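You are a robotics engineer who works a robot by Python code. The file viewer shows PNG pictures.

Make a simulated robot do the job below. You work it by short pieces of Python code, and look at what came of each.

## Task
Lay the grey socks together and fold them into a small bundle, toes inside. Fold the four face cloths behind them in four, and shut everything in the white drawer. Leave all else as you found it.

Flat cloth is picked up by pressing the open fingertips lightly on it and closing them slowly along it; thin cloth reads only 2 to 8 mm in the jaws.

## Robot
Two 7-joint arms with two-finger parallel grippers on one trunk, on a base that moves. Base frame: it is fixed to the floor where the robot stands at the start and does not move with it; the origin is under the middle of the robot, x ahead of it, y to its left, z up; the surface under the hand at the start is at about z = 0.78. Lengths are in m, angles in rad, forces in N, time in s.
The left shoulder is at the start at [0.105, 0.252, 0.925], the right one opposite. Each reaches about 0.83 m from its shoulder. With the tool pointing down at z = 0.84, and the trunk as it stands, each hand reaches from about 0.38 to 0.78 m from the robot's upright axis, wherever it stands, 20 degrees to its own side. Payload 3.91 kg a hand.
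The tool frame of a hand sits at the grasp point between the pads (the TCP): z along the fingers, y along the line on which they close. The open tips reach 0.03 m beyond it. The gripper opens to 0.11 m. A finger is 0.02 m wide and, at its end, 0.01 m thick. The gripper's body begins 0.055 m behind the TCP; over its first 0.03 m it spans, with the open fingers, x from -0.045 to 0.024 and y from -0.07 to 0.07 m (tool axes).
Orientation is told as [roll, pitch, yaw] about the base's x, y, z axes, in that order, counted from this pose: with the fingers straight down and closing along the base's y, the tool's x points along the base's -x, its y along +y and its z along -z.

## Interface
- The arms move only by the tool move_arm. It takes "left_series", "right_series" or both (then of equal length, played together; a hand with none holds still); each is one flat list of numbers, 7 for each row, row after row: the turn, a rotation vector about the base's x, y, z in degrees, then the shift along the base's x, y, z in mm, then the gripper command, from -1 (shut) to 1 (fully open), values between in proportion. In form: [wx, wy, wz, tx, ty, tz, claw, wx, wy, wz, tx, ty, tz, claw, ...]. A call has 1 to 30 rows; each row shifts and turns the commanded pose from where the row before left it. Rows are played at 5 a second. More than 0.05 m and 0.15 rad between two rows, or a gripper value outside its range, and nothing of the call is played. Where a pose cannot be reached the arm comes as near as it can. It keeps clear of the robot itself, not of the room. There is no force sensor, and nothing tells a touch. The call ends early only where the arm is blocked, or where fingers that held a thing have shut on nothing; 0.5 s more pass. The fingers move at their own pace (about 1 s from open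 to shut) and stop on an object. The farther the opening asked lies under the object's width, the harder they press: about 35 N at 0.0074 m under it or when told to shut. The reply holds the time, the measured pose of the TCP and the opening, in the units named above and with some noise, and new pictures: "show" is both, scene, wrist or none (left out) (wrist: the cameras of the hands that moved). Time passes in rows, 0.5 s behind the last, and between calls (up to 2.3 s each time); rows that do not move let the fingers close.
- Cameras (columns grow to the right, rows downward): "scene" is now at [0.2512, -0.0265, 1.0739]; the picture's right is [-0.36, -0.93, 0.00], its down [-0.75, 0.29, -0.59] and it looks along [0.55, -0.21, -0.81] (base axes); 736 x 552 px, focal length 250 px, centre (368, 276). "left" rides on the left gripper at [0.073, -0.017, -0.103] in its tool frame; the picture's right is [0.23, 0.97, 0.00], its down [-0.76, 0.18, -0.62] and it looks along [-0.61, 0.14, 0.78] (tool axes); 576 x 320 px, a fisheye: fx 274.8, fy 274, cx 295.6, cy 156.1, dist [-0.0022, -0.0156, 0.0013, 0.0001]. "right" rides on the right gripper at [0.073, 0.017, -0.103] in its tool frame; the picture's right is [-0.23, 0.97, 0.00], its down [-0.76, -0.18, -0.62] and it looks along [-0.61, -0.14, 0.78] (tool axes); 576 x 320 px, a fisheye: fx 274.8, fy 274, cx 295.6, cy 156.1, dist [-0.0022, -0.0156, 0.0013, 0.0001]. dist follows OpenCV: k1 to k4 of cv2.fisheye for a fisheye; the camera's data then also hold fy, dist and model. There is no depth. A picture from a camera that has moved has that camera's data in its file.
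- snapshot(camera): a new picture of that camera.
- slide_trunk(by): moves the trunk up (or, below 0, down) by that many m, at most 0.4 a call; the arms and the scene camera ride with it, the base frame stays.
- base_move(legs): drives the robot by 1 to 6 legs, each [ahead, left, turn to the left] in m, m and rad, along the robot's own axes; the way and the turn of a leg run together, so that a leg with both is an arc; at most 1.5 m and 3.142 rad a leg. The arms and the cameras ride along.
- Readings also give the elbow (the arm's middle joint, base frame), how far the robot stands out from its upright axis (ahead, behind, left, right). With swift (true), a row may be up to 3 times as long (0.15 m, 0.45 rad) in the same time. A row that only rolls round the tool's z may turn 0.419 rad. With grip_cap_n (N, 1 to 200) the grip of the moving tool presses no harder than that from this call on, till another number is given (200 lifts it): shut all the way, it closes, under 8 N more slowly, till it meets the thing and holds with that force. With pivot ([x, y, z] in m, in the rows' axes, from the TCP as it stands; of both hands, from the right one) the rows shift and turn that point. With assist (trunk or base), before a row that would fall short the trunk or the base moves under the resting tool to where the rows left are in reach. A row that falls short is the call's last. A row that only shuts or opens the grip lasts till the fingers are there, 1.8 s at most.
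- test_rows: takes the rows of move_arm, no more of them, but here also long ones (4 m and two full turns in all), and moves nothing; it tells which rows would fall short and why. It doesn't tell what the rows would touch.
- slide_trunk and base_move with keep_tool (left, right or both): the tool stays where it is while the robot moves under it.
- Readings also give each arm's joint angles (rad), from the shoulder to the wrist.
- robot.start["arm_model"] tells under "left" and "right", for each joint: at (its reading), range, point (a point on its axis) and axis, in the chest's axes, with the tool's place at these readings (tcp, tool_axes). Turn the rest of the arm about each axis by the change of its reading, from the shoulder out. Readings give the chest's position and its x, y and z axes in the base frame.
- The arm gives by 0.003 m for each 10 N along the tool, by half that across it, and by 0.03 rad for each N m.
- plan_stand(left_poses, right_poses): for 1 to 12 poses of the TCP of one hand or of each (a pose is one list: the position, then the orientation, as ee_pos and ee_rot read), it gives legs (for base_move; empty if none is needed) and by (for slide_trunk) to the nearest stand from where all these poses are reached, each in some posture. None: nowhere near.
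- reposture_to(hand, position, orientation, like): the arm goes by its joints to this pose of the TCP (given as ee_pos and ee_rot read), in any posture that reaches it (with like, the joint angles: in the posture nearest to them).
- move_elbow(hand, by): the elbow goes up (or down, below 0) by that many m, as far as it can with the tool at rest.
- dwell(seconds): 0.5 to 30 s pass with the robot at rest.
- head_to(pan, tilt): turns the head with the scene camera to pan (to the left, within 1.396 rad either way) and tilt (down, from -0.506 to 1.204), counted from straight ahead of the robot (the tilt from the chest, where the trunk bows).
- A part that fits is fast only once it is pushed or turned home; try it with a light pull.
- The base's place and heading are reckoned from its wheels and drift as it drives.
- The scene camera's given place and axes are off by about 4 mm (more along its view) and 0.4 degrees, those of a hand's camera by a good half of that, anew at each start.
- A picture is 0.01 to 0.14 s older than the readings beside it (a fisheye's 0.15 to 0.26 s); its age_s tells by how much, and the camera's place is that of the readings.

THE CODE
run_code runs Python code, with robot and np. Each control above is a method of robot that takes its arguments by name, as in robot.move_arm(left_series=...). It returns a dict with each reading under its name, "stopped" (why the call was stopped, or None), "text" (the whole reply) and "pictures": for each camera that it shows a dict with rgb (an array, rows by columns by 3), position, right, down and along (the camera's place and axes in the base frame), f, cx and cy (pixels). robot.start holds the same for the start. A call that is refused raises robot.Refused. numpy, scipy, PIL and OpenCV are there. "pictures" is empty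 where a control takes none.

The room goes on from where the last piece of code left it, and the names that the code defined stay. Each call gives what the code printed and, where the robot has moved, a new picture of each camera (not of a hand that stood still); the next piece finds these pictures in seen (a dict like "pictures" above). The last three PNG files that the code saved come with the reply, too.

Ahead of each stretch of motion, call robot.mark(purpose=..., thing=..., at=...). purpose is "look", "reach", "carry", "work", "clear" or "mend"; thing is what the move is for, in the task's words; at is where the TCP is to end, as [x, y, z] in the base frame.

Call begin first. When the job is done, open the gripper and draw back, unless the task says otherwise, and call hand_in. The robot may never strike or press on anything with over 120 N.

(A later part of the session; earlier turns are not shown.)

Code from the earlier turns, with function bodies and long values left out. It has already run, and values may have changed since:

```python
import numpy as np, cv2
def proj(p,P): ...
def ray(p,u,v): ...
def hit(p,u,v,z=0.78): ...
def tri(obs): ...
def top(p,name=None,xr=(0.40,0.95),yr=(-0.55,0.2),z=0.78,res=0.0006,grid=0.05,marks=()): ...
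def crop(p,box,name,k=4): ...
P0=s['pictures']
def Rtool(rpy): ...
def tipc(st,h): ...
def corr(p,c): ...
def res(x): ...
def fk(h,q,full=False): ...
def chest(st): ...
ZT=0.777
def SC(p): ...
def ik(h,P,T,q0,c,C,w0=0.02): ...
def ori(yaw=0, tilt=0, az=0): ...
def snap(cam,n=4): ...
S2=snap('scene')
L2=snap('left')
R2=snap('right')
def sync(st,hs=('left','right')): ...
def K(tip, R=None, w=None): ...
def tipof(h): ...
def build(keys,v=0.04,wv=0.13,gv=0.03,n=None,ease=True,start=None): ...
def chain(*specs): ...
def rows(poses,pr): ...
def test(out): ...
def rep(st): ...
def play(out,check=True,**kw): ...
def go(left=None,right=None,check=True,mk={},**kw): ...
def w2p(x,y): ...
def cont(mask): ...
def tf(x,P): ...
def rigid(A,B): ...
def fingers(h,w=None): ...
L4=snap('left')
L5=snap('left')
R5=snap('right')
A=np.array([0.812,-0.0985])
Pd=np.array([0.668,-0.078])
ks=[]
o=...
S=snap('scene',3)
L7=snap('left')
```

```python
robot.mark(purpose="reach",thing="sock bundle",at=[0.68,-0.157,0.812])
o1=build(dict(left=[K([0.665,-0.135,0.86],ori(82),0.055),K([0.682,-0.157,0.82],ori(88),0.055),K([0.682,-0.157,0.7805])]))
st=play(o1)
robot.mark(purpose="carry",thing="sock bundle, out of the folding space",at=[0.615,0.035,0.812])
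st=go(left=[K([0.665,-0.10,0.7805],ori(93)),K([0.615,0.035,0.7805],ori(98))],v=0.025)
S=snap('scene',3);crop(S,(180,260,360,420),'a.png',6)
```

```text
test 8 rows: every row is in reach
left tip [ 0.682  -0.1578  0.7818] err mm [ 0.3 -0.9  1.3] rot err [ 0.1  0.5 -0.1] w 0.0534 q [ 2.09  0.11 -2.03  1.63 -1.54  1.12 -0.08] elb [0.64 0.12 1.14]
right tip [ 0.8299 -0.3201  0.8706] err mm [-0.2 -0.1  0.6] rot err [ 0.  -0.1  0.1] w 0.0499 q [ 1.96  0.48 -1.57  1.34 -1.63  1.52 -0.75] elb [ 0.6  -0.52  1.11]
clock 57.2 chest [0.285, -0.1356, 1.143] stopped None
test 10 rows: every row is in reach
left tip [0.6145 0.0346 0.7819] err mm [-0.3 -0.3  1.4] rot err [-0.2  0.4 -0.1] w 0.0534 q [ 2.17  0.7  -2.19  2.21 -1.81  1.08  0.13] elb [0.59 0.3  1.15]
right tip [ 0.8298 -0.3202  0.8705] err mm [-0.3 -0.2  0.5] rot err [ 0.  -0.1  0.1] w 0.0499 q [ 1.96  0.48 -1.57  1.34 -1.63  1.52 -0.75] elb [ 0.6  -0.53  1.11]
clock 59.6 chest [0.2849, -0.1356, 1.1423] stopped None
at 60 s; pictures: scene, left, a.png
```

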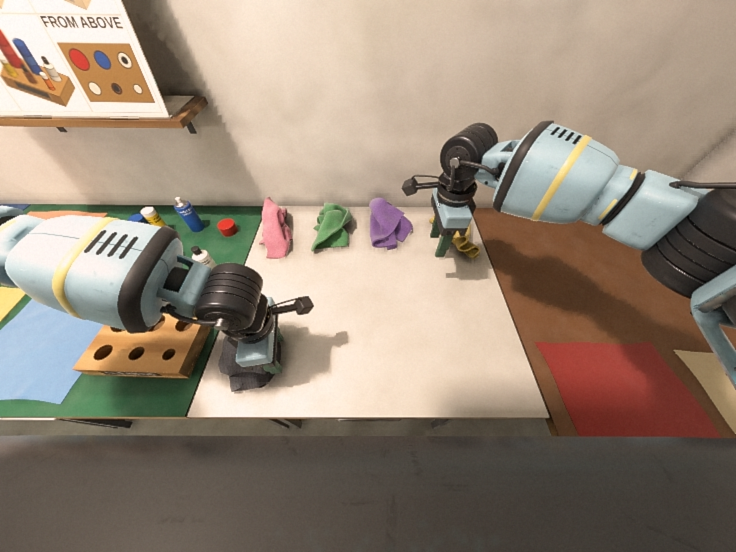

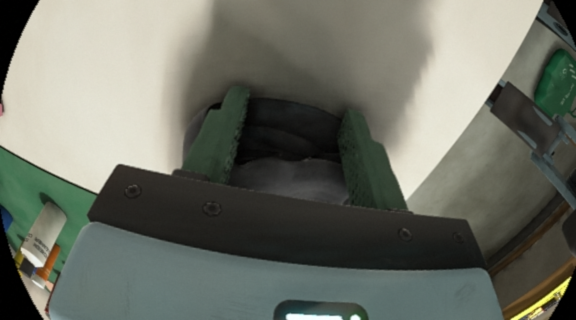

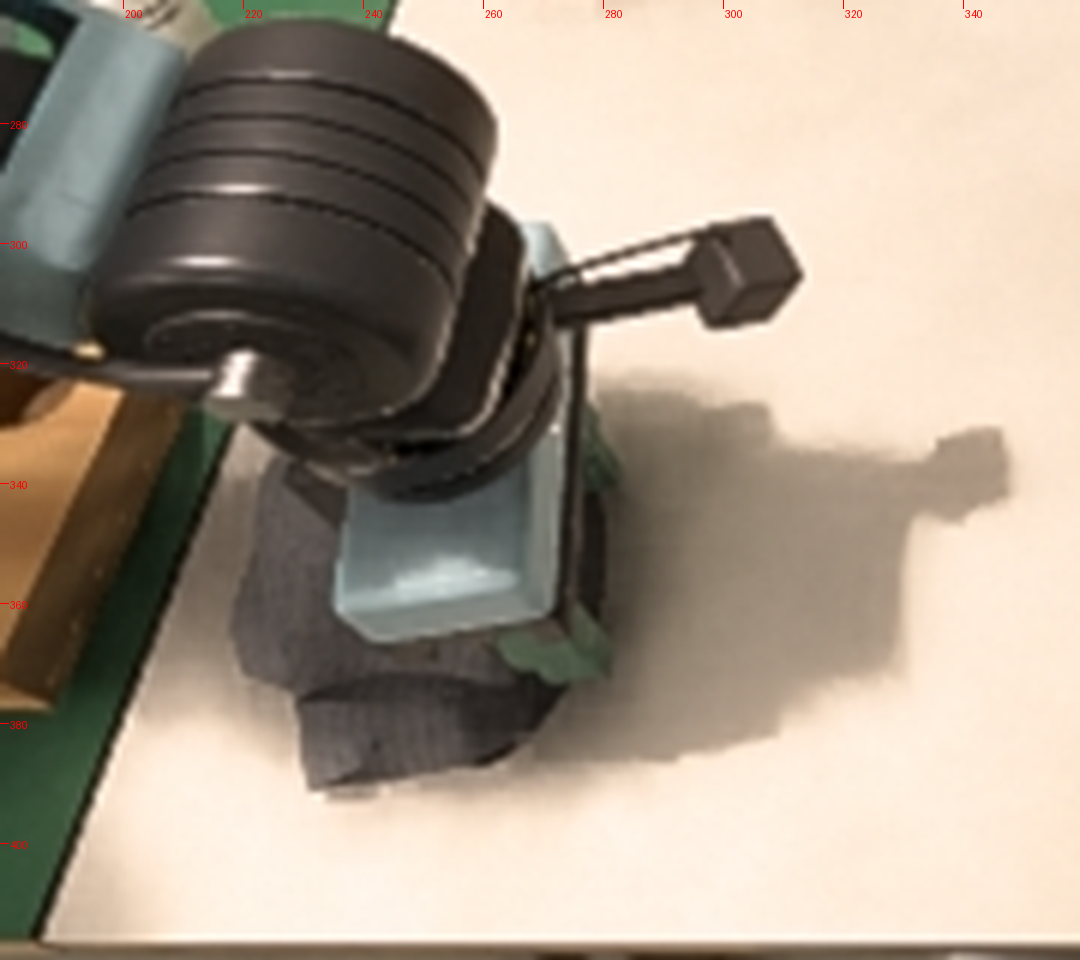

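```python
Yc,e=tri([(R5,435,91),(R2,373.5,166),(S2,444.5,219.5)]);print('yellow top corner',Yc.round(4),e)
print('yellow far tip',tri([(R5,512,163),(S2,470.5,188)]))
print('yellow left bump',tri([(R5,483,71),(S2,434.5,207.5)]))
print('green left',tri([(L5,161.5,159),(S2,308,215),(L2,322,199)]))
print('green near-left',tri([(L5,173,100),(S2,305.5,238),(L2,336,156),(R2,536,101)]))
print('green near-right',tri([(L5,106.5,81),(S2,345.5,233.5),(L2,268,157),(R2,498,117)]))
print('pink near',tri([(L5,277,137),(S2,255.5,245.5),(R2,566,87)]))
print('pink left',tri([(L5,277.5,176.5),(S2,248,231)]))
S=snap('scene',8);crop(S,(250,185,500,275),'a.png',7)
crop(SC(P0['scene']),(240,60,450,145),'b.png',8)
```

```text
yellow top corner [ 0.9541 -0.3647  0.7899] [array([ 2.4, -2.1]), array([ 1.2, -1. ]), array([1.8, 0.2])]
yellow far tip (array([ 1.03544473, -0.43843885,  0.83105614]), [array([-1.4, -1.8]), array([ 0.5, -0.9])])
yellow left bump (array([ 1.00163147, -0.34540893,  0.79411897]), [array([-0.9, -4. ]), array([ 1.3, -0.6])])
green left (array([0.99701612, 0.00445443, 0.77283858]), [array([-1.3,  1.6]), array([-0.4,  1.2]), array([-0.2,  0.2])])
green near-left (array([ 0.89420373, -0.00498958,  0.78373472]), [array([-0.8,  2.2]), array([0.3, 2.1]), array([-1.2,  0.7]), array([1. , 0.4])])
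green near-right (array([ 0.92309008, -0.10031675,  0.77119885]), [array([-1.5,  2. ]), array([-0.3,  1.4]), array([-0.4, -0.6]), array([0.4, 0.6])])
pink near (array([0.88442312, 0.11949249, 0.76992641]), [array([-1.8,  1.9]), array([0.4, 2.2]), array([0.9, 1. ])])
pink left (array([0.91810736, 0.14107532, 0.79253935]), [array([-2.1,  0.5]), array([-0.9,  0.6])])
at 60 s; pictures: a.png, b.png
```

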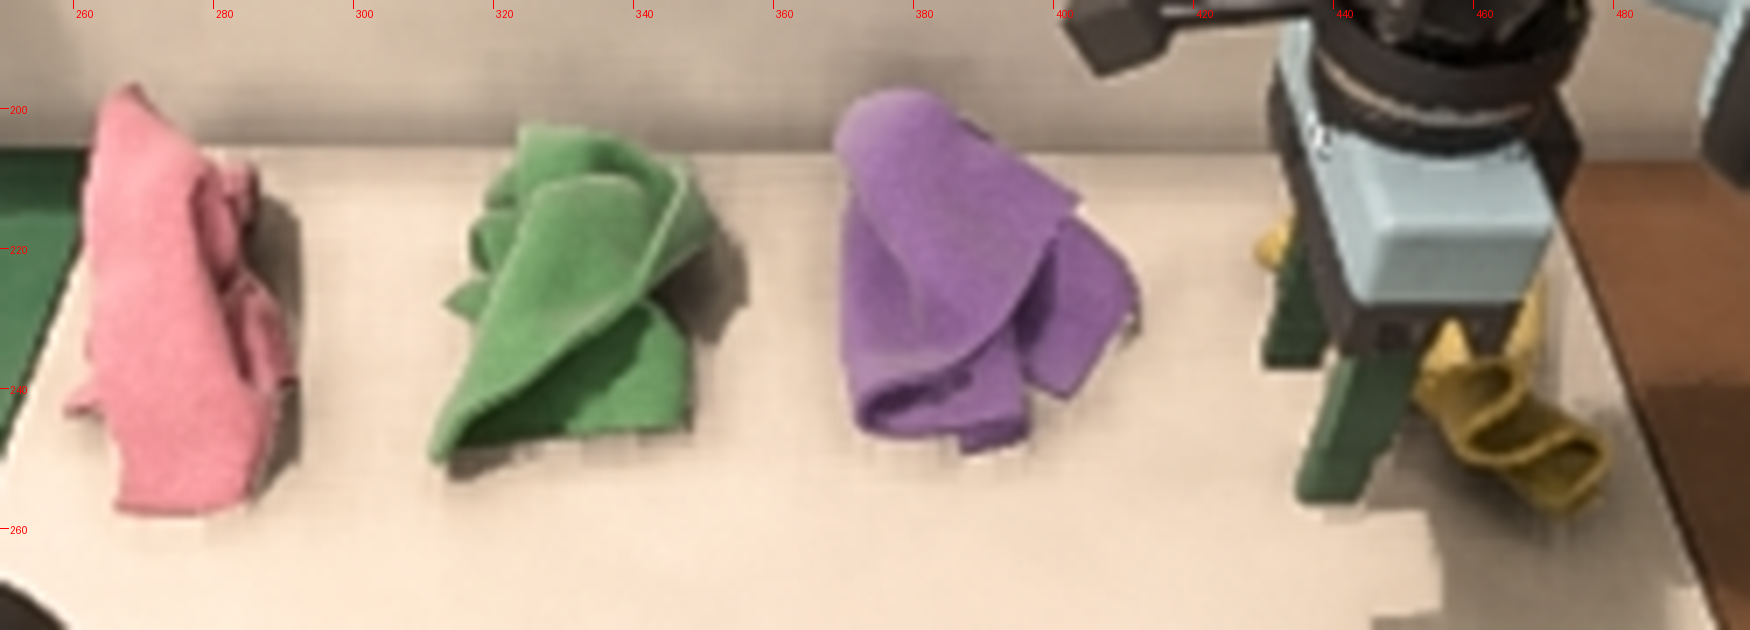

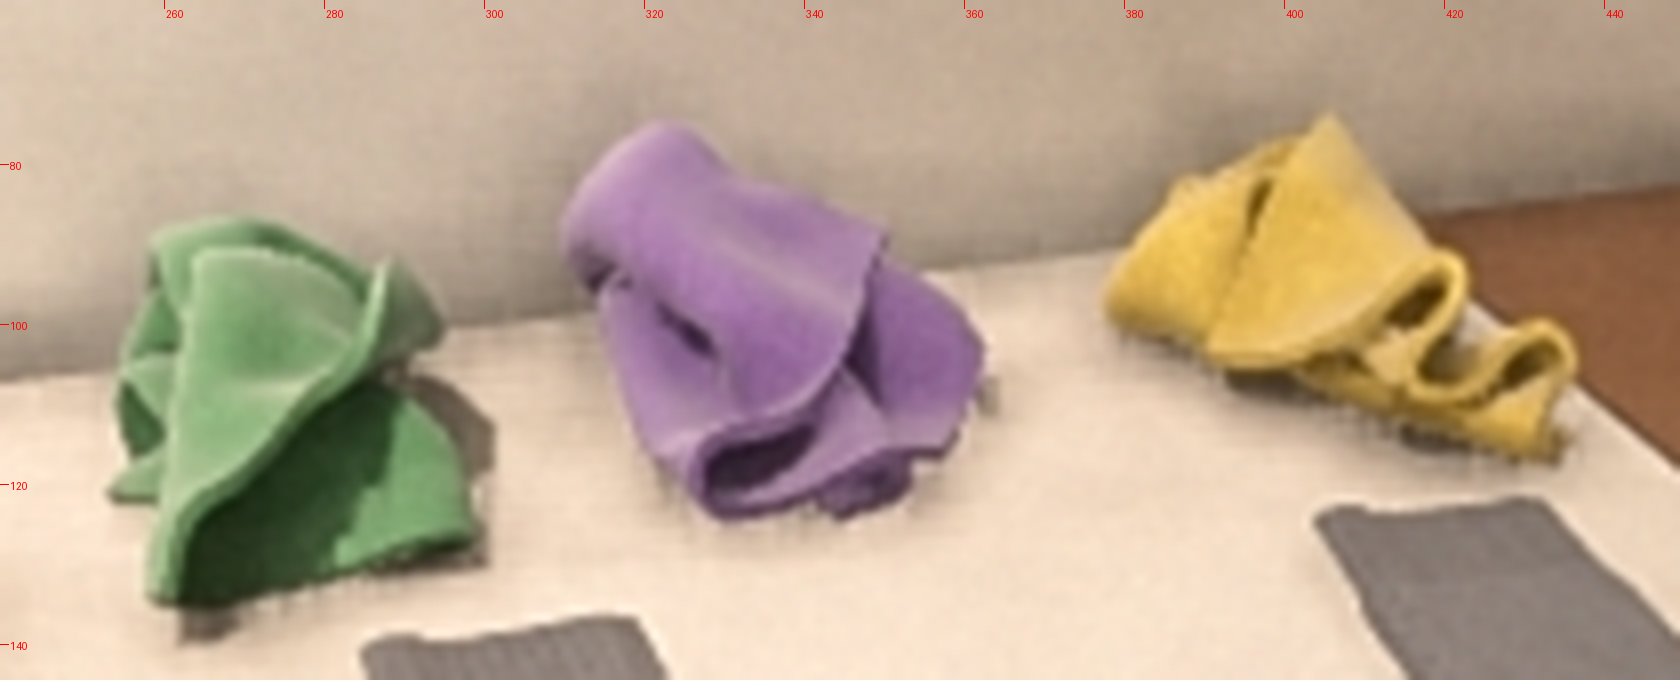

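```python
robot.mark(purpose="reach",thing="yellow face cloth, near corner",at=[0.86,-0.435,0.81])
st=go(left=[K([0.622,0.012,0.80],None,0.05),K([0.66,0.0,0.86],ori(80),0.045),K([0.70,0.02,0.90],ori(55),0.045)],
      right=[K([0.83,-0.335,0.868],ori(-78),0.05),K([0.838,-0.39,0.86],ori(-40,8,0),0.05),K([0.845,-0.425,0.845],ori(-5,12,0),0.05)])
R8=snap('right');crop(R8,(200,40,420,200),'a.png',6)
S8=snap('scene',6);crop(S8,(410,190,510,280),'b.png',9)
```

```text
test 13 rows: every row is in reach
left tip [0.7002 0.0196 0.9008] err mm [ 0.2 -0.5  0.8] rot err [0.2 0.  0. ] w 0.0464 q [ 2.36  0.66 -2.    1.98 -1.43  1.27 -0.91] elb [0.58 0.29 1.21]
right tip [ 0.8448 -0.4249  0.8451] err mm [-0.3  0.3  0.1] rot err [-0.4 -0.1  0. ] w 0.0499 q [ 1.95  0.76 -1.66  1.5  -1.78  1.27 -2.3 ] elb [ 0.55 -0.6   1.11]
clock 63.6 chest [0.2847, -0.1355, 1.143] stopped None
at 64 s; pictures: scene, right, left, a.png, b.png
```

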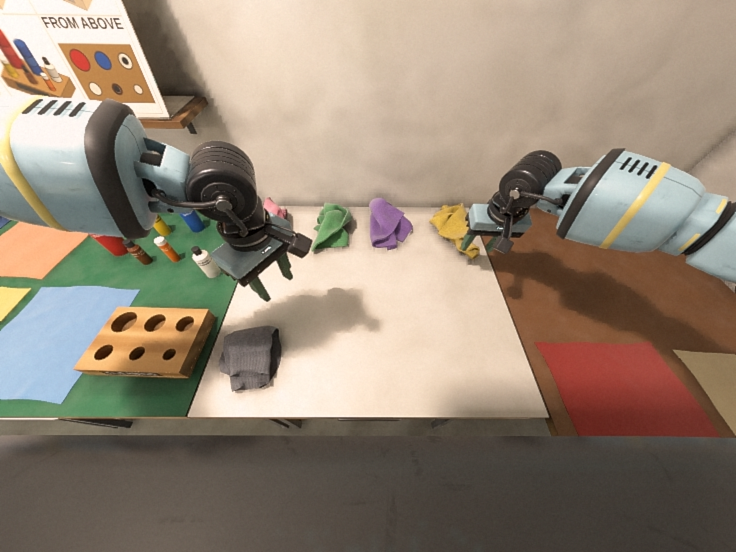

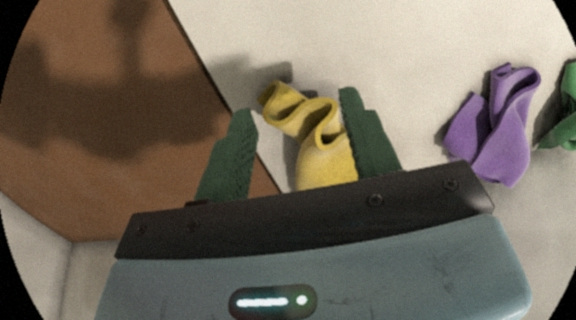

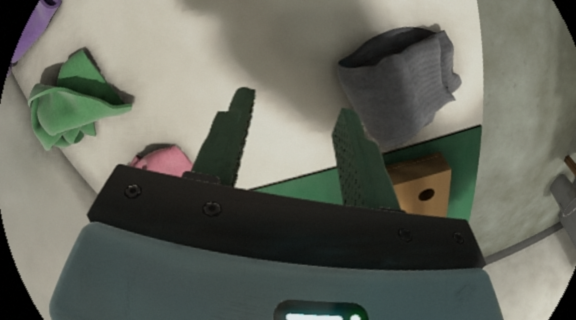

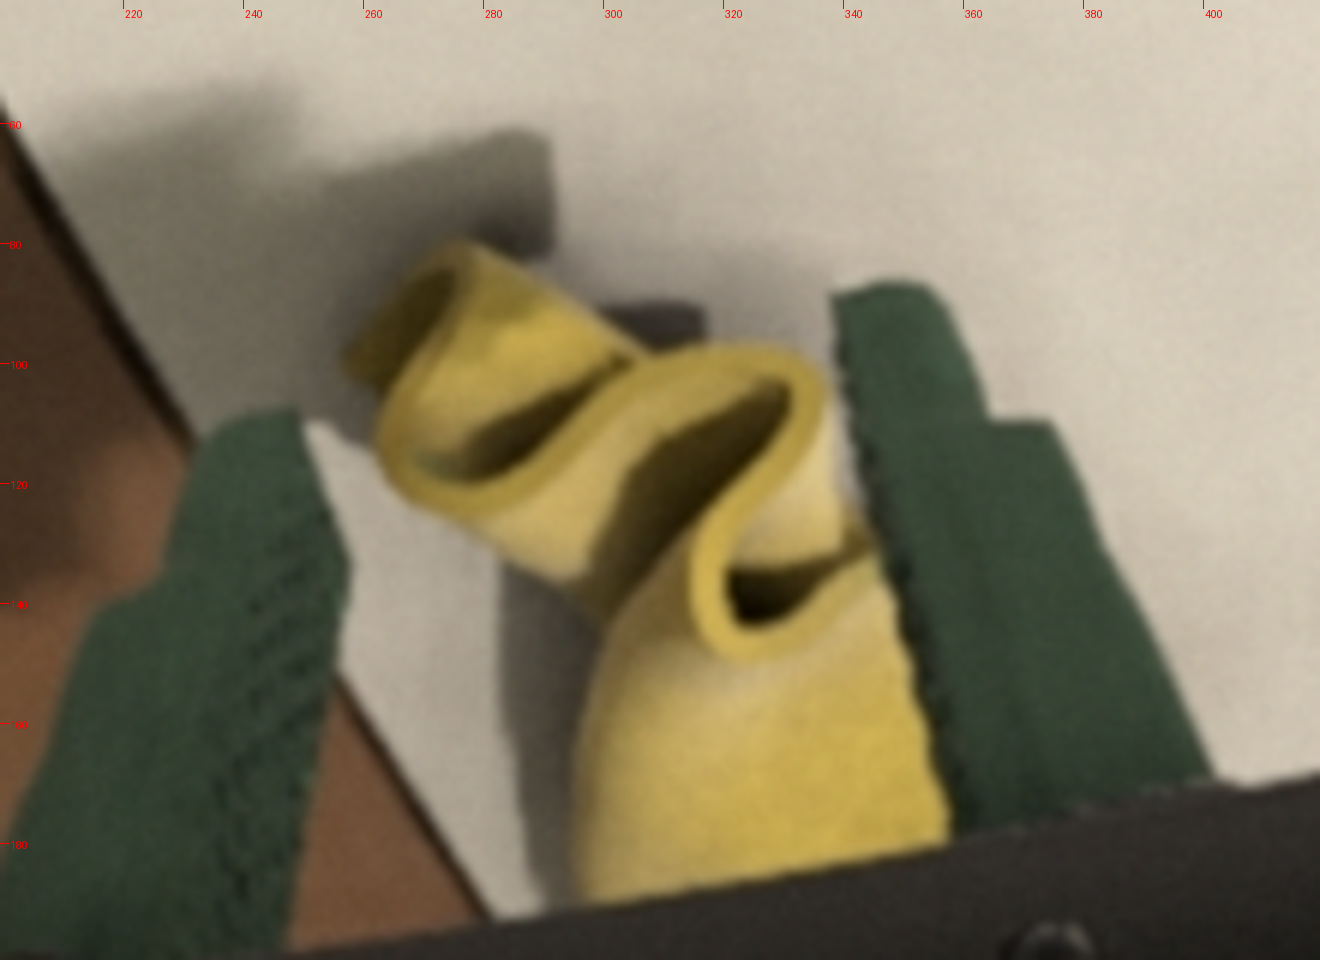

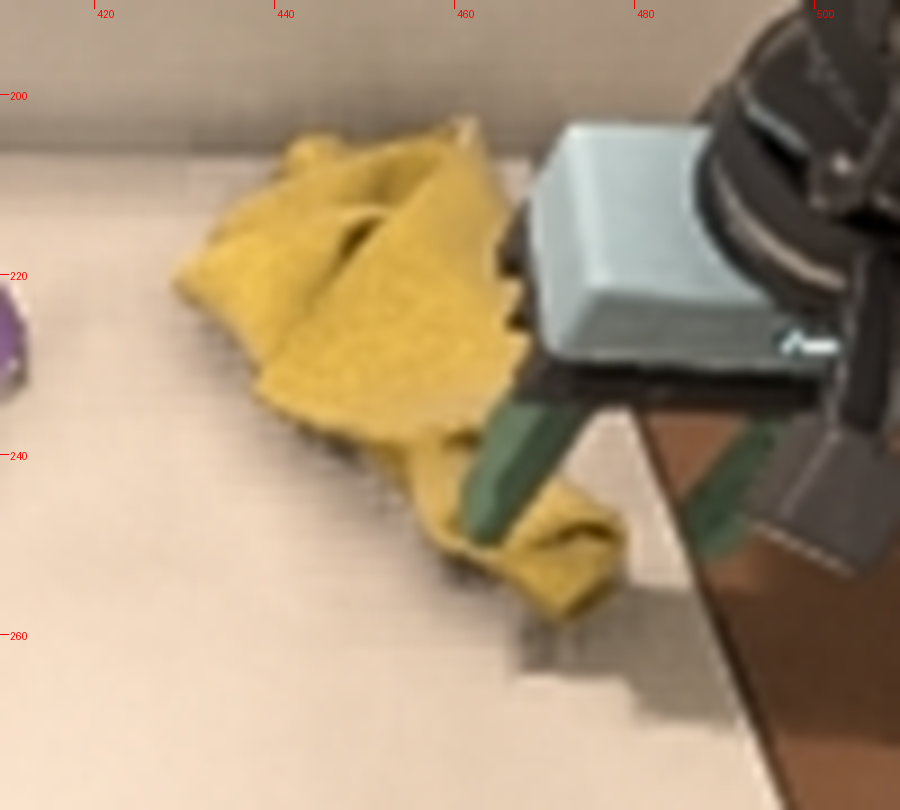

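```python
print('turn',tri([(R8,277,80),(R2,320,127),(S8,472,258),(L2,74,98)]))
print('corner',tri([(R8,257,100),(R2,309,136)]),hit(R8,257,100,ZT+0.002),hit(R2,309,136,ZT+0.002))
print('loop1',tri([(R8,266,120),(R2,314,143),(S8,478.5,248),(L2,61,114)]))
print('loop2',tri([(R8,333,100),(R2,347,139),(L2,83,113)]))
print('loop3',tri([(R8,320,147),(R2,341,161),(L2,72,133)]))
top(R8,'a.png',xr=(0.82,1.0),yr=(-0.50,-0.34),z=ZT+0.002,res=0.0002,grid=0.02)
top(R2,'b.png',xr=(0.82,1.0),yr=(-0.50,-0.34),z=ZT+0.002,res=0.0002,grid=0.02)
```

```text
turn (array([ 0.87067243, -0.44318038,  0.76824405]), [array([ 1. , -0.4]), array([-0. ,  1.2]), array([-0.2,  1.1]), array([-0.8,  0.7])])
corner (array([ 0.8703167 , -0.46166373,  0.78623684]), [array([-0.6, -1.2]), array([0.3, 0.6])]) [ 0.87680386 -0.46422606  0.779     ] [ 0.8738868  -0.46265224  0.779     ]
loop1 (array([ 0.8847203 , -0.45733972,  0.7945765 ]), [array([ 2. , -3.3]), array([0.2, 3.3]), array([0.3, 0.7]), array([-0.4, -0.8])])
loop2 (array([ 0.88328731, -0.40409005,  0.79371417]), [array([-1.1, -3.3]), array([ 0.1, -0.7]), array([-0.6,  2.3])])
loop3 (array([ 0.90833059, -0.42171225,  0.81501212]), [array([ 1.1, -4.2]), array([-0.6,  0.2]), array([-0.8,  1.7])])
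at 64 s; pictures: a.png, b.png
```

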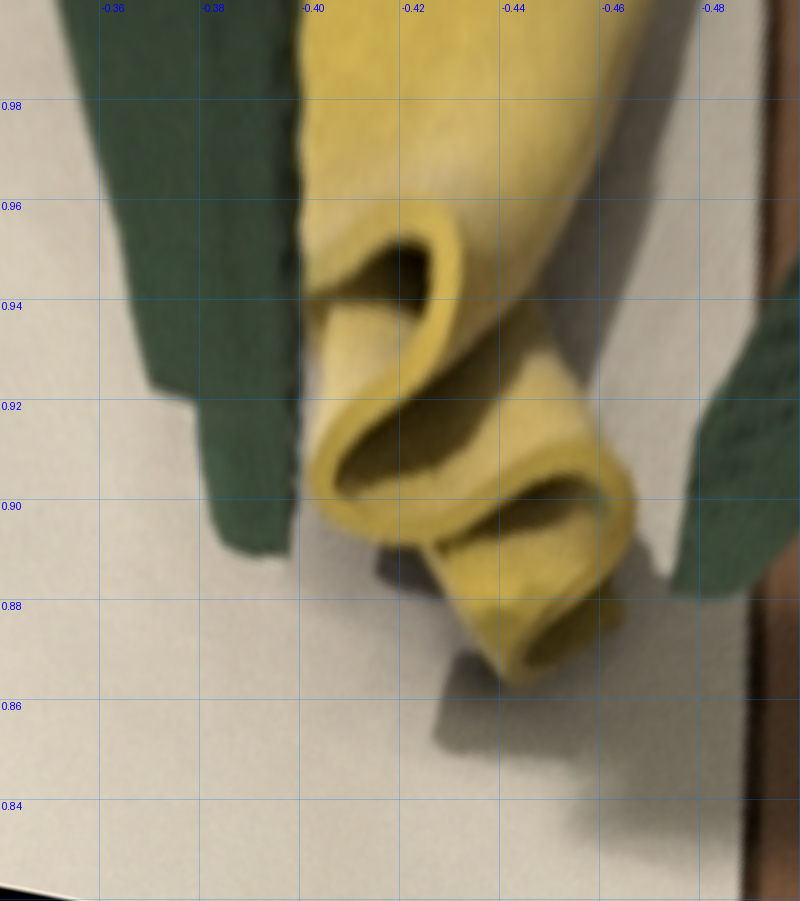

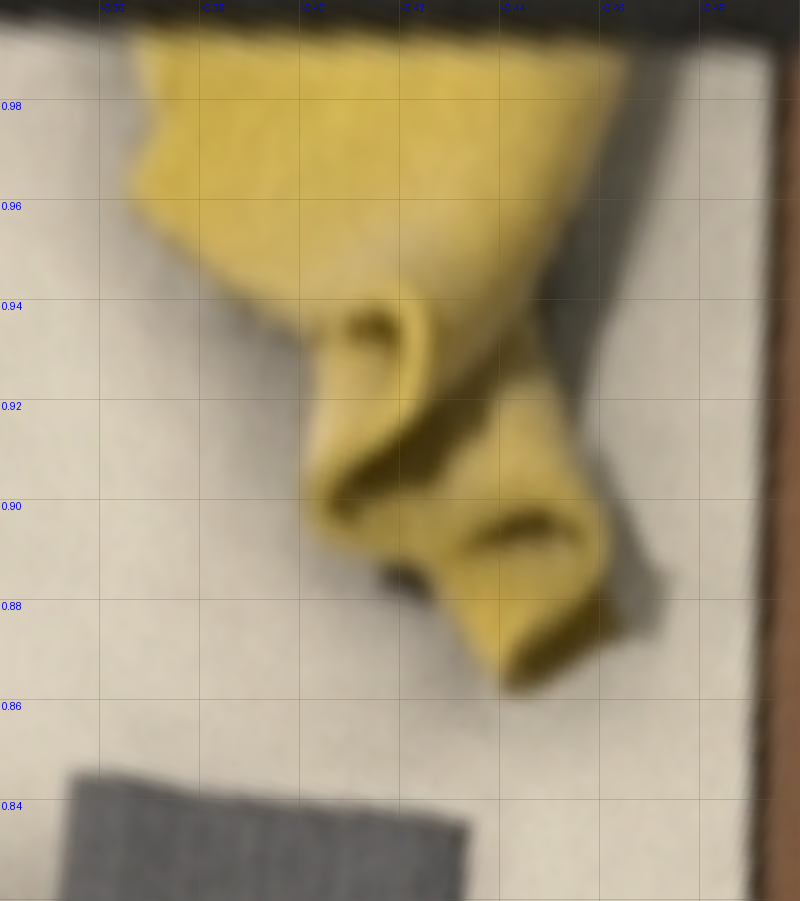

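```python
crop(L4,(0,0,240,150),'a.png',5)
for uv in[(125,65),(135,100),(160,20),(190,45)]:
    d=ray(L4,*uv);print(uv,[(L4['position']+d*(y-L4['position'][1])/d[1]).round(3) for y in(-0.05,-0.135,-0.22)])
def flat(az,tilt,flip=False): return ori(az-90+(180 if flip else 0),tilt,az)
for az in(-45,-60,-75,-85):
  for tl in (45,55):
    print(az,tl,end=' ');test(build(dict(right=[K([0.90,-0.33,0.87],flat(az,tl),0.03),K([0.956,-0.382,0.797])])))
```

```text
(125, 65) [array([ 0.427, -0.05 ,  0.747]), array([ 0.371, -0.135,  0.594]), array([ 0.314, -0.22 ,  0.441])]
(135, 100) [array([ 0.465, -0.05 ,  0.782]), array([ 0.433, -0.135,  0.652]), array([ 0.401, -0.22 ,  0.521])]
(160, 20) [array([ 0.369, -0.05 ,  0.564]), array([ 0.275, -0.135,  0.295]), array([ 0.181, -0.22 ,  0.026])]
(190, 45) [array([ 0.437, -0.05 ,  0.563]), array([ 0.386, -0.135,  0.293]), array([ 0.335, -0.22 ,  0.024])]
-45 45 test 22 rows: every row is in reach
-45 55 test 22 rows: every row is in reach
-60 45 test 24 rows: every row is in reach
-60 55 test 24 rows: every row is in reach
-75 45 test 26 rows: right hand would fall short: row 25, 26 (row 25: the arm is stretched; short by 0.016 m and 0.0 rad; the last pose is in reach with the trunk moved by -0.05 m; with assist the robot looks for a place from which the rows are in reach)
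-75 55 test 26 rows: right hand would fall short: row 25, 26 (row 25: the arm is stretched; short by 0.035 m and 0.0 rad; the last pose is in reach with the trunk moved by -0.1 m; with assist the robot looks for a place from which the rows are in reach)
-85 45 test 27 rows: right hand would fall short: row 25, 26, 27 (row 25: the arm is stretched; short by 0.021 m and 0.0 rad; the last pose is in reach with the trunk moved by -0.15 m; with assist the robot looks for a place from which the rows are in reach)
-85 55 test 27 rows: right hand would fall short: row 24, 25, 26, 27 (row 24: the arm would meet the robot's body; short by 0.005 m and 0.052 rad; the last pose is in reach with the trunk moved by -0.2 m; with assist the robot looks for a place from which the rows are in reach)
at 64 s; pictures: scene, a.png
```

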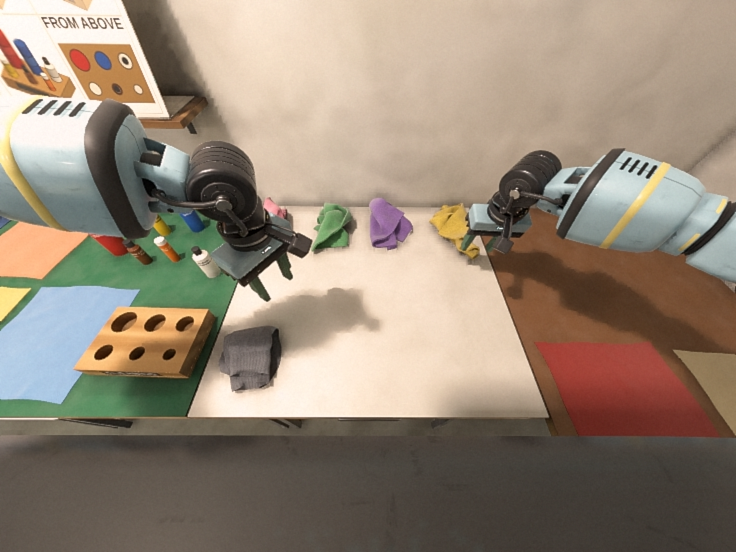

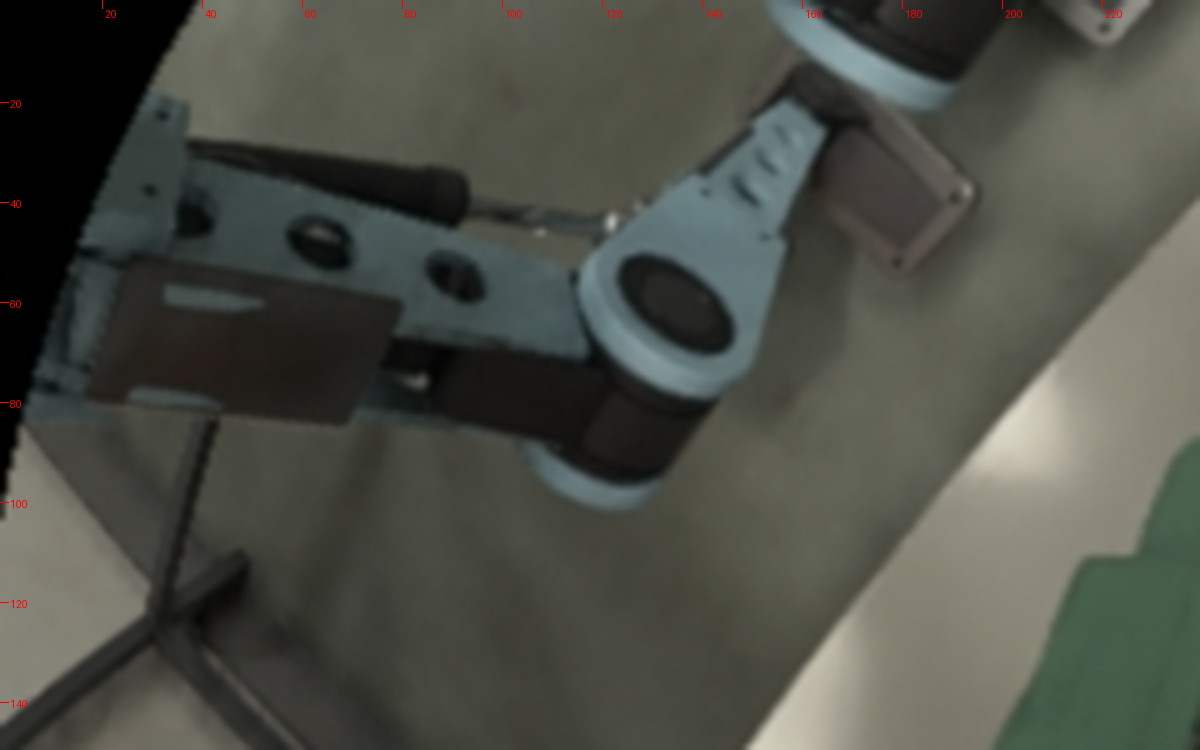

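```python
az=-60;a=np.array([np.cos(np.radians(az)),np.sin(np.radians(az))])
pre=np.array([0.953,-0.372])-0.025*a
robot.mark(purpose="reach",thing="yellow face cloth, top corner",at=[0.95,-0.365,0.815])
for flip in(True,False):
    o=build(dict(right=[K([0.90,-0.35,0.865],flat(az,32,flip),0.035),K([*pre,0.812],flat(az,45,flip),0.03),K([0.957,-0.382,0.797])]))
    if test(o): break
print(flip)
st=go(right=[K([0.90,-0.35,0.865],flat(az,32,flip),0.035),K([*pre,0.812],flat(az,45,flip),0.03)])
R9=snap('right');crop(R9,(170,20,420,200),'a.png',5)
```

```text
test 10 rows: every row is in reach
True
test 10 rows: every row is in reach
left tip [0.7    0.0193 0.901 ] err mm [ 0.  -0.8  1. ] rot err [ 0.2 -0.   0. ] w 0.0464 q [ 2.36  0.66 -2.    1.98 -1.43  1.27 -0.91] elb [0.58 0.29 1.21]
right tip [ 0.9405 -0.3508  0.8132] err mm [ 0.  -0.4  1.2] rot err [-0.1  0.2  0.1] w 0.031 q [ 1.92  0.03 -2.    0.77 -2.13  1.42 -2.74] elb [ 0.62 -0.38  1.08]
clock 66.2 chest [0.2846, -0.1357, 1.143] stopped None
at 66 s; pictures: scene, right, a.png
```

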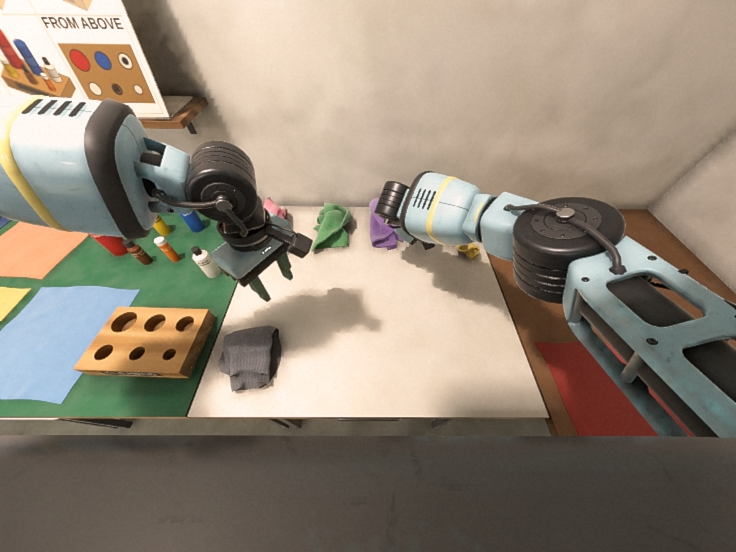

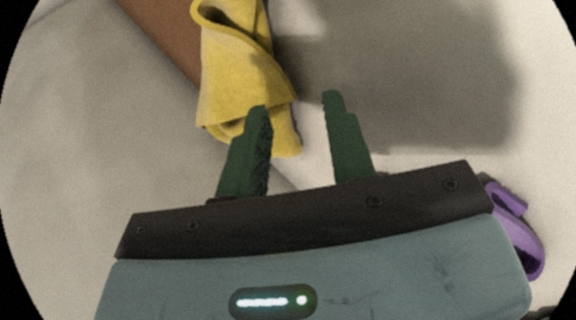

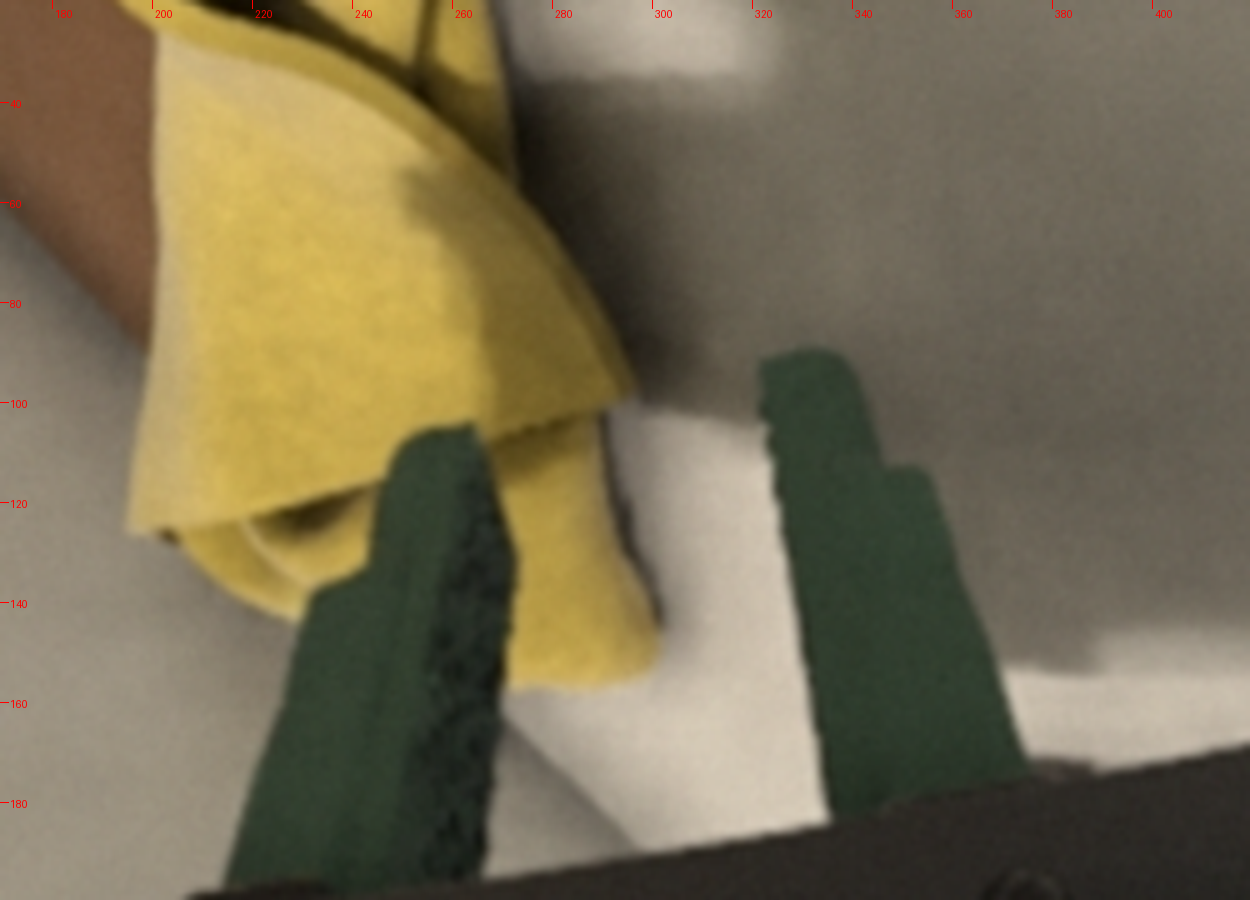

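```python
Yc,e=tri([(R5,435,91),(R2,373.5,166),(R9,296,98)]);print(Yc.round(4),e)
print(tri([(R5,435,91),(R9,296,98)]))
print('bump',tri([(R5,483,71),(R9,301,150)]))
for uv in[(290,102),(273,52),(268,10)]: print(uv,hit(R9,*uv,ZT+0.004).round(4))
for uv in[(445,96),(410,122),(387,137)]: print(uv,hit(R5,*uv,ZT+0.006).round(4))
top(R9,'a.png',xr=(0.90,1.04),yr=(-0.46,-0.32),z=Yc[2],res=0.0002,grid=0.01,marks=[Yc])
top(R5,'b.png',xr=(0.90,1.04),yr=(-0.46,-0.32),z=Yc[2],res=0.0002,grid=0.01,marks=[Yc])
```

```text
[ 0.9521 -0.3659  0.7937] [array([2.1, 1.1]), array([ 0.9, -0.3]), array([ 0.8, -3.1])]
(array([ 0.94659483, -0.36112614,  0.80018448]), [array([0. , 0.3]), array([0.4, 0.2])])
bump (array([ 1.00574505, -0.35173516,  0.79090401]), [array([0. , 0.5]), array([0.6, 0.2])])
(290, 102) [ 0.98   -0.3794  0.781 ]
(273, 52) [ 0.9464 -0.4029  0.781 ]
(268, 10) [ 0.9158 -0.4121  0.781 ]
(445, 96) [ 0.9667 -0.3776  0.783 ]
(410, 122) [ 0.9285 -0.4011  0.783 ]
(387, 137) [ 0.9037 -0.4144  0.783 ]
at 66 s; pictures: a.png, b.png
```

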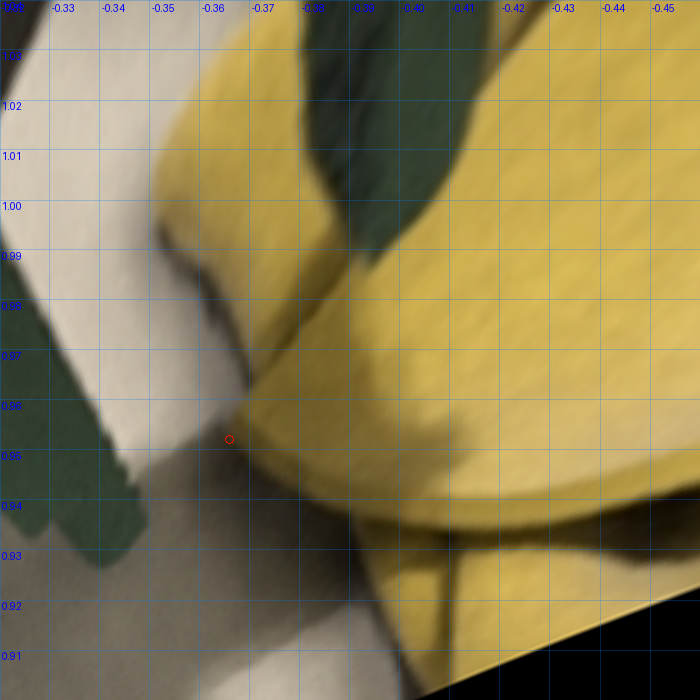

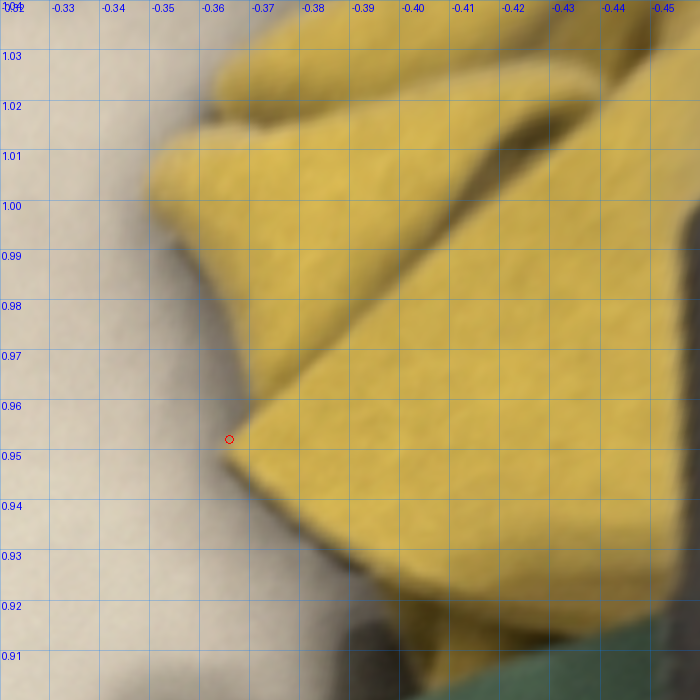

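```python
st=go(right=[K([0.937,-0.356,0.8025],None,0.044),K([0.9485,-0.379,0.8025])],v=0.012,check=False)
p=snap('right',2);crop(p,(170,20,420,200),'a.png',4)
robot.mark(purpose="work",thing="yellow face cloth, top corner",at=[0.938,-0.362,0.826])
st=go(right=[K([0.9495,-0.381,0.805],None,0.0)],n=4,ease=False,check=False)
p=snap('right',2);crop(p,(170,20,420,200),'b.png',4)
```

```text
left tip [0.6991 0.0196 0.901 ] err mm [-0.9 -0.5  1. ] rot err [0.2 0.  0. ] w 0.0464 q [ 2.36  0.66 -2.    1.98 -1.43  1.27 -0.91] elb [0.58 0.29 1.21]
right tip [ 0.9468 -0.3775  0.8046] err mm [-1.6  1.3  2.3] rot err [0.3 0.3 0.1] w 0.0438 q [ 1.9   0.06 -2.    0.75 -2.13  1.37 -2.78] elb [ 0.62 -0.39  1.07]
clock 67.5 chest [0.2838, -0.1351, 1.1432] stopped None
left tip [0.6998 0.0195 0.9009] err mm [-0.2 -0.6  0.9] rot err [0.2 0.  0. ] w 0.0464 q [ 2.36  0.66 -2.    1.98 -1.43  1.27 -0.91] elb [0.58 0.29 1.21]
right tip [ 0.9486 -0.3804  0.8052] err mm [-0.9  0.6  0.2] rot err [-0.2 -0.   0.1] w 0.0016 q [ 1.9   0.06 -2.01  0.75 -2.13  1.37 -2.78] elb [ 0.62 -0.39  1.08]
clock 69.4 chest [0.2849, -0.1355, 1.1431] stopped None
at 69 s; pictures: scene, right, a.png, b.png
```

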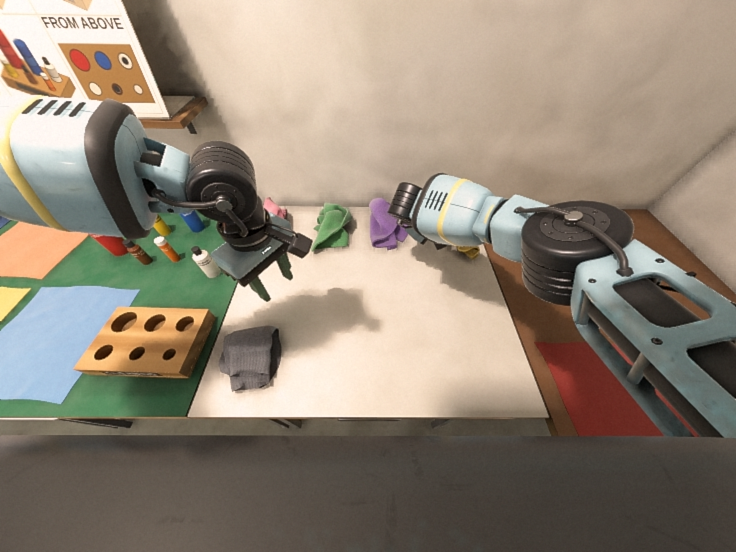

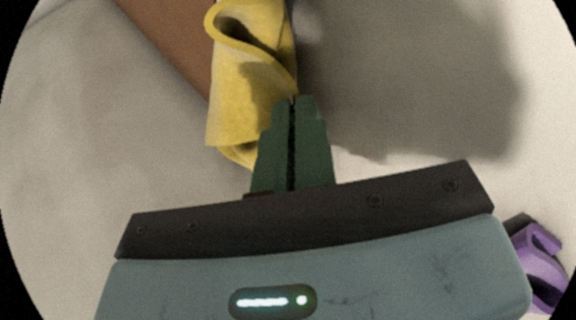

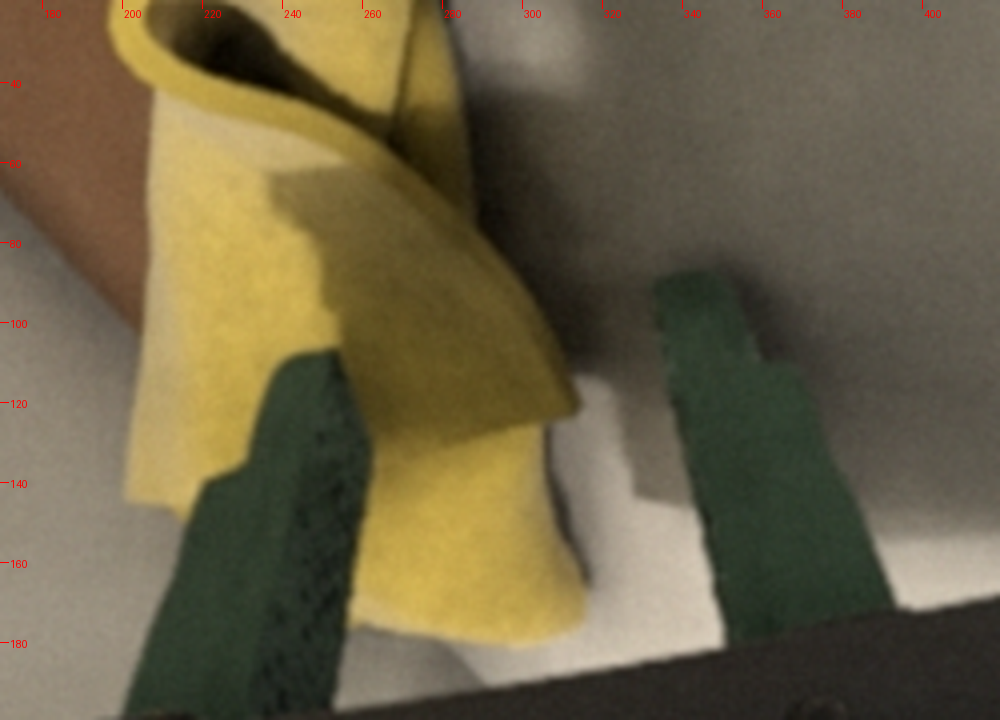

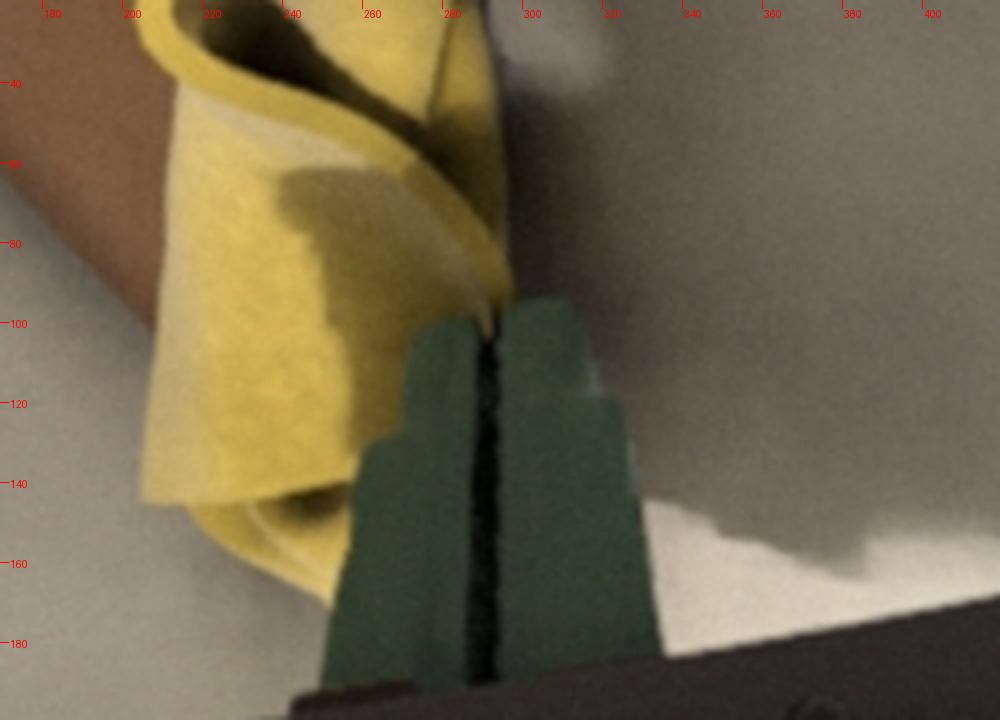

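```python
robot.mark(purpose="carry",thing="yellow face cloth: lift to hang it out",at=[0.74,-0.27,1.15])
for tl,xx in((45,0.76),(55,0.78),(65,0.80)):
    o=build(dict(right=[K([0.925,-0.385,0.87],ori(15,32,-50)),K([0.86,-0.37,0.98],ori(-25,28,-10)),K([0.80,-0.32,1.08],ori(-65,tl-8,5)),K([xx,-0.26,1.13],ori(-90,tl,0))]),v=0.03)
    if test(o): break
st=play(o,check=False)
S=snap('scene',4);crop(S,(300,90,560,380),'a.png',4)
```

```text
test 20 rows: every row is in reach
left tip [0.6994 0.0192 0.9011] err mm [-0.6 -0.9  1.1] rot err [0.2 0.  0. ] w 0.0464 q [ 2.36  0.66 -2.    1.98 -1.43  1.27 -0.91] elb [0.58 0.29 1.21]
right tip [ 0.9219 -0.3847  0.875 ] err mm [ 172.8 -112.7 -250.7] rot err [-73.5  37.9  81.3] w 0.0 q [ 2.06  0.36 -1.84  1.19 -2.02  1.41 -2.47] elb [ 0.61 -0.49  1.13]
clock 70.5 chest [0.2844, -0.1359, 1.1431] stopped stopped in row 4 (right hand): the held thing left the tool; the commanded pose is now the measured one
clock: 70.5
left_ee_pos: [0.6994, 0.0191, 0.9311]
left_ee_rot: [0.002, -0.002, 0.96]
left_grip_width: 0.0464
left_joint angles: [2.358, 0.661, -1.998, 1.979, -1.428, 1.269, -0.911]
left_elbow: [0.584, 0.2911, 1.209]
right_ee_pos: [0.9116, -0.3727, 0.9005]
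right_ee_rot: [-0.504, -0.243, 0.297]
right_grip_width: 0.0
right_joint angles: [2.059, 0.36, -1.841, 1.19, -2.018, 1.41, -2.473]
right_elbow: [0.614, -0.487, 1.1311]
right joints allow a turn about the tool's z of: [5.76, -0.524]
trunk travel left (down, up): [-0.398, 0.117]
robot x, y, heading: [0.2377, -0.1311, -0.027]
stands out: [0.7, 0.29, 0.51, 0.42]
chest position: [0.2844, -0.1359, 1.1431]
chest axes: [[0.8906, -0.0251, -0.4541], [0.0284, 0.9996, 0.0003], [0.4539, -0.0132, 0.891]]
head pan, tilt: [-0.002, 0.92]
stopped in row 4 (right hand): the held thing left the tool; the commanded pose is now the measured one
Traceback (most recent call last):
  File "code44", line 6, in <module>
    st=play(o,check=False)
  File "code12", line 70, in play
    rep(st);print(st['text']);sync(st,list(out));raise RuntimeError('stopped')
                                                 ^^^^^^^^^^^^^^^^^^^^^^^^^^^^^
RuntimeError: stopped
at 71 s; pictures: scene, right
```

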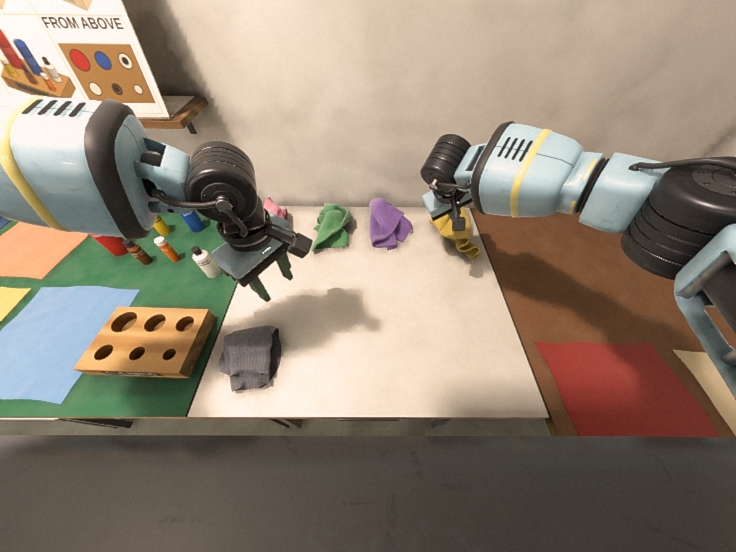

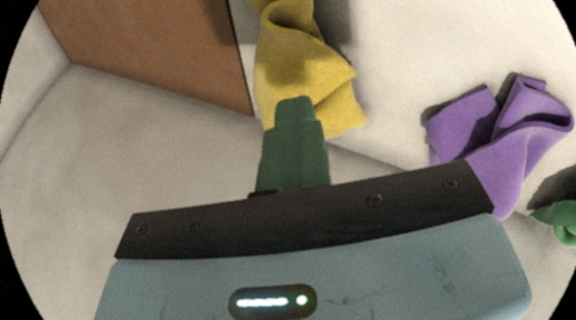

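```python
R10=snap('right');crop(R10,(220,0,420,160),'a.png',6)
S=snap('scene',4);crop(S,(410,170,510,280),'b.png',8)
```

```text
at 71 s; pictures: a.png, b.png
```

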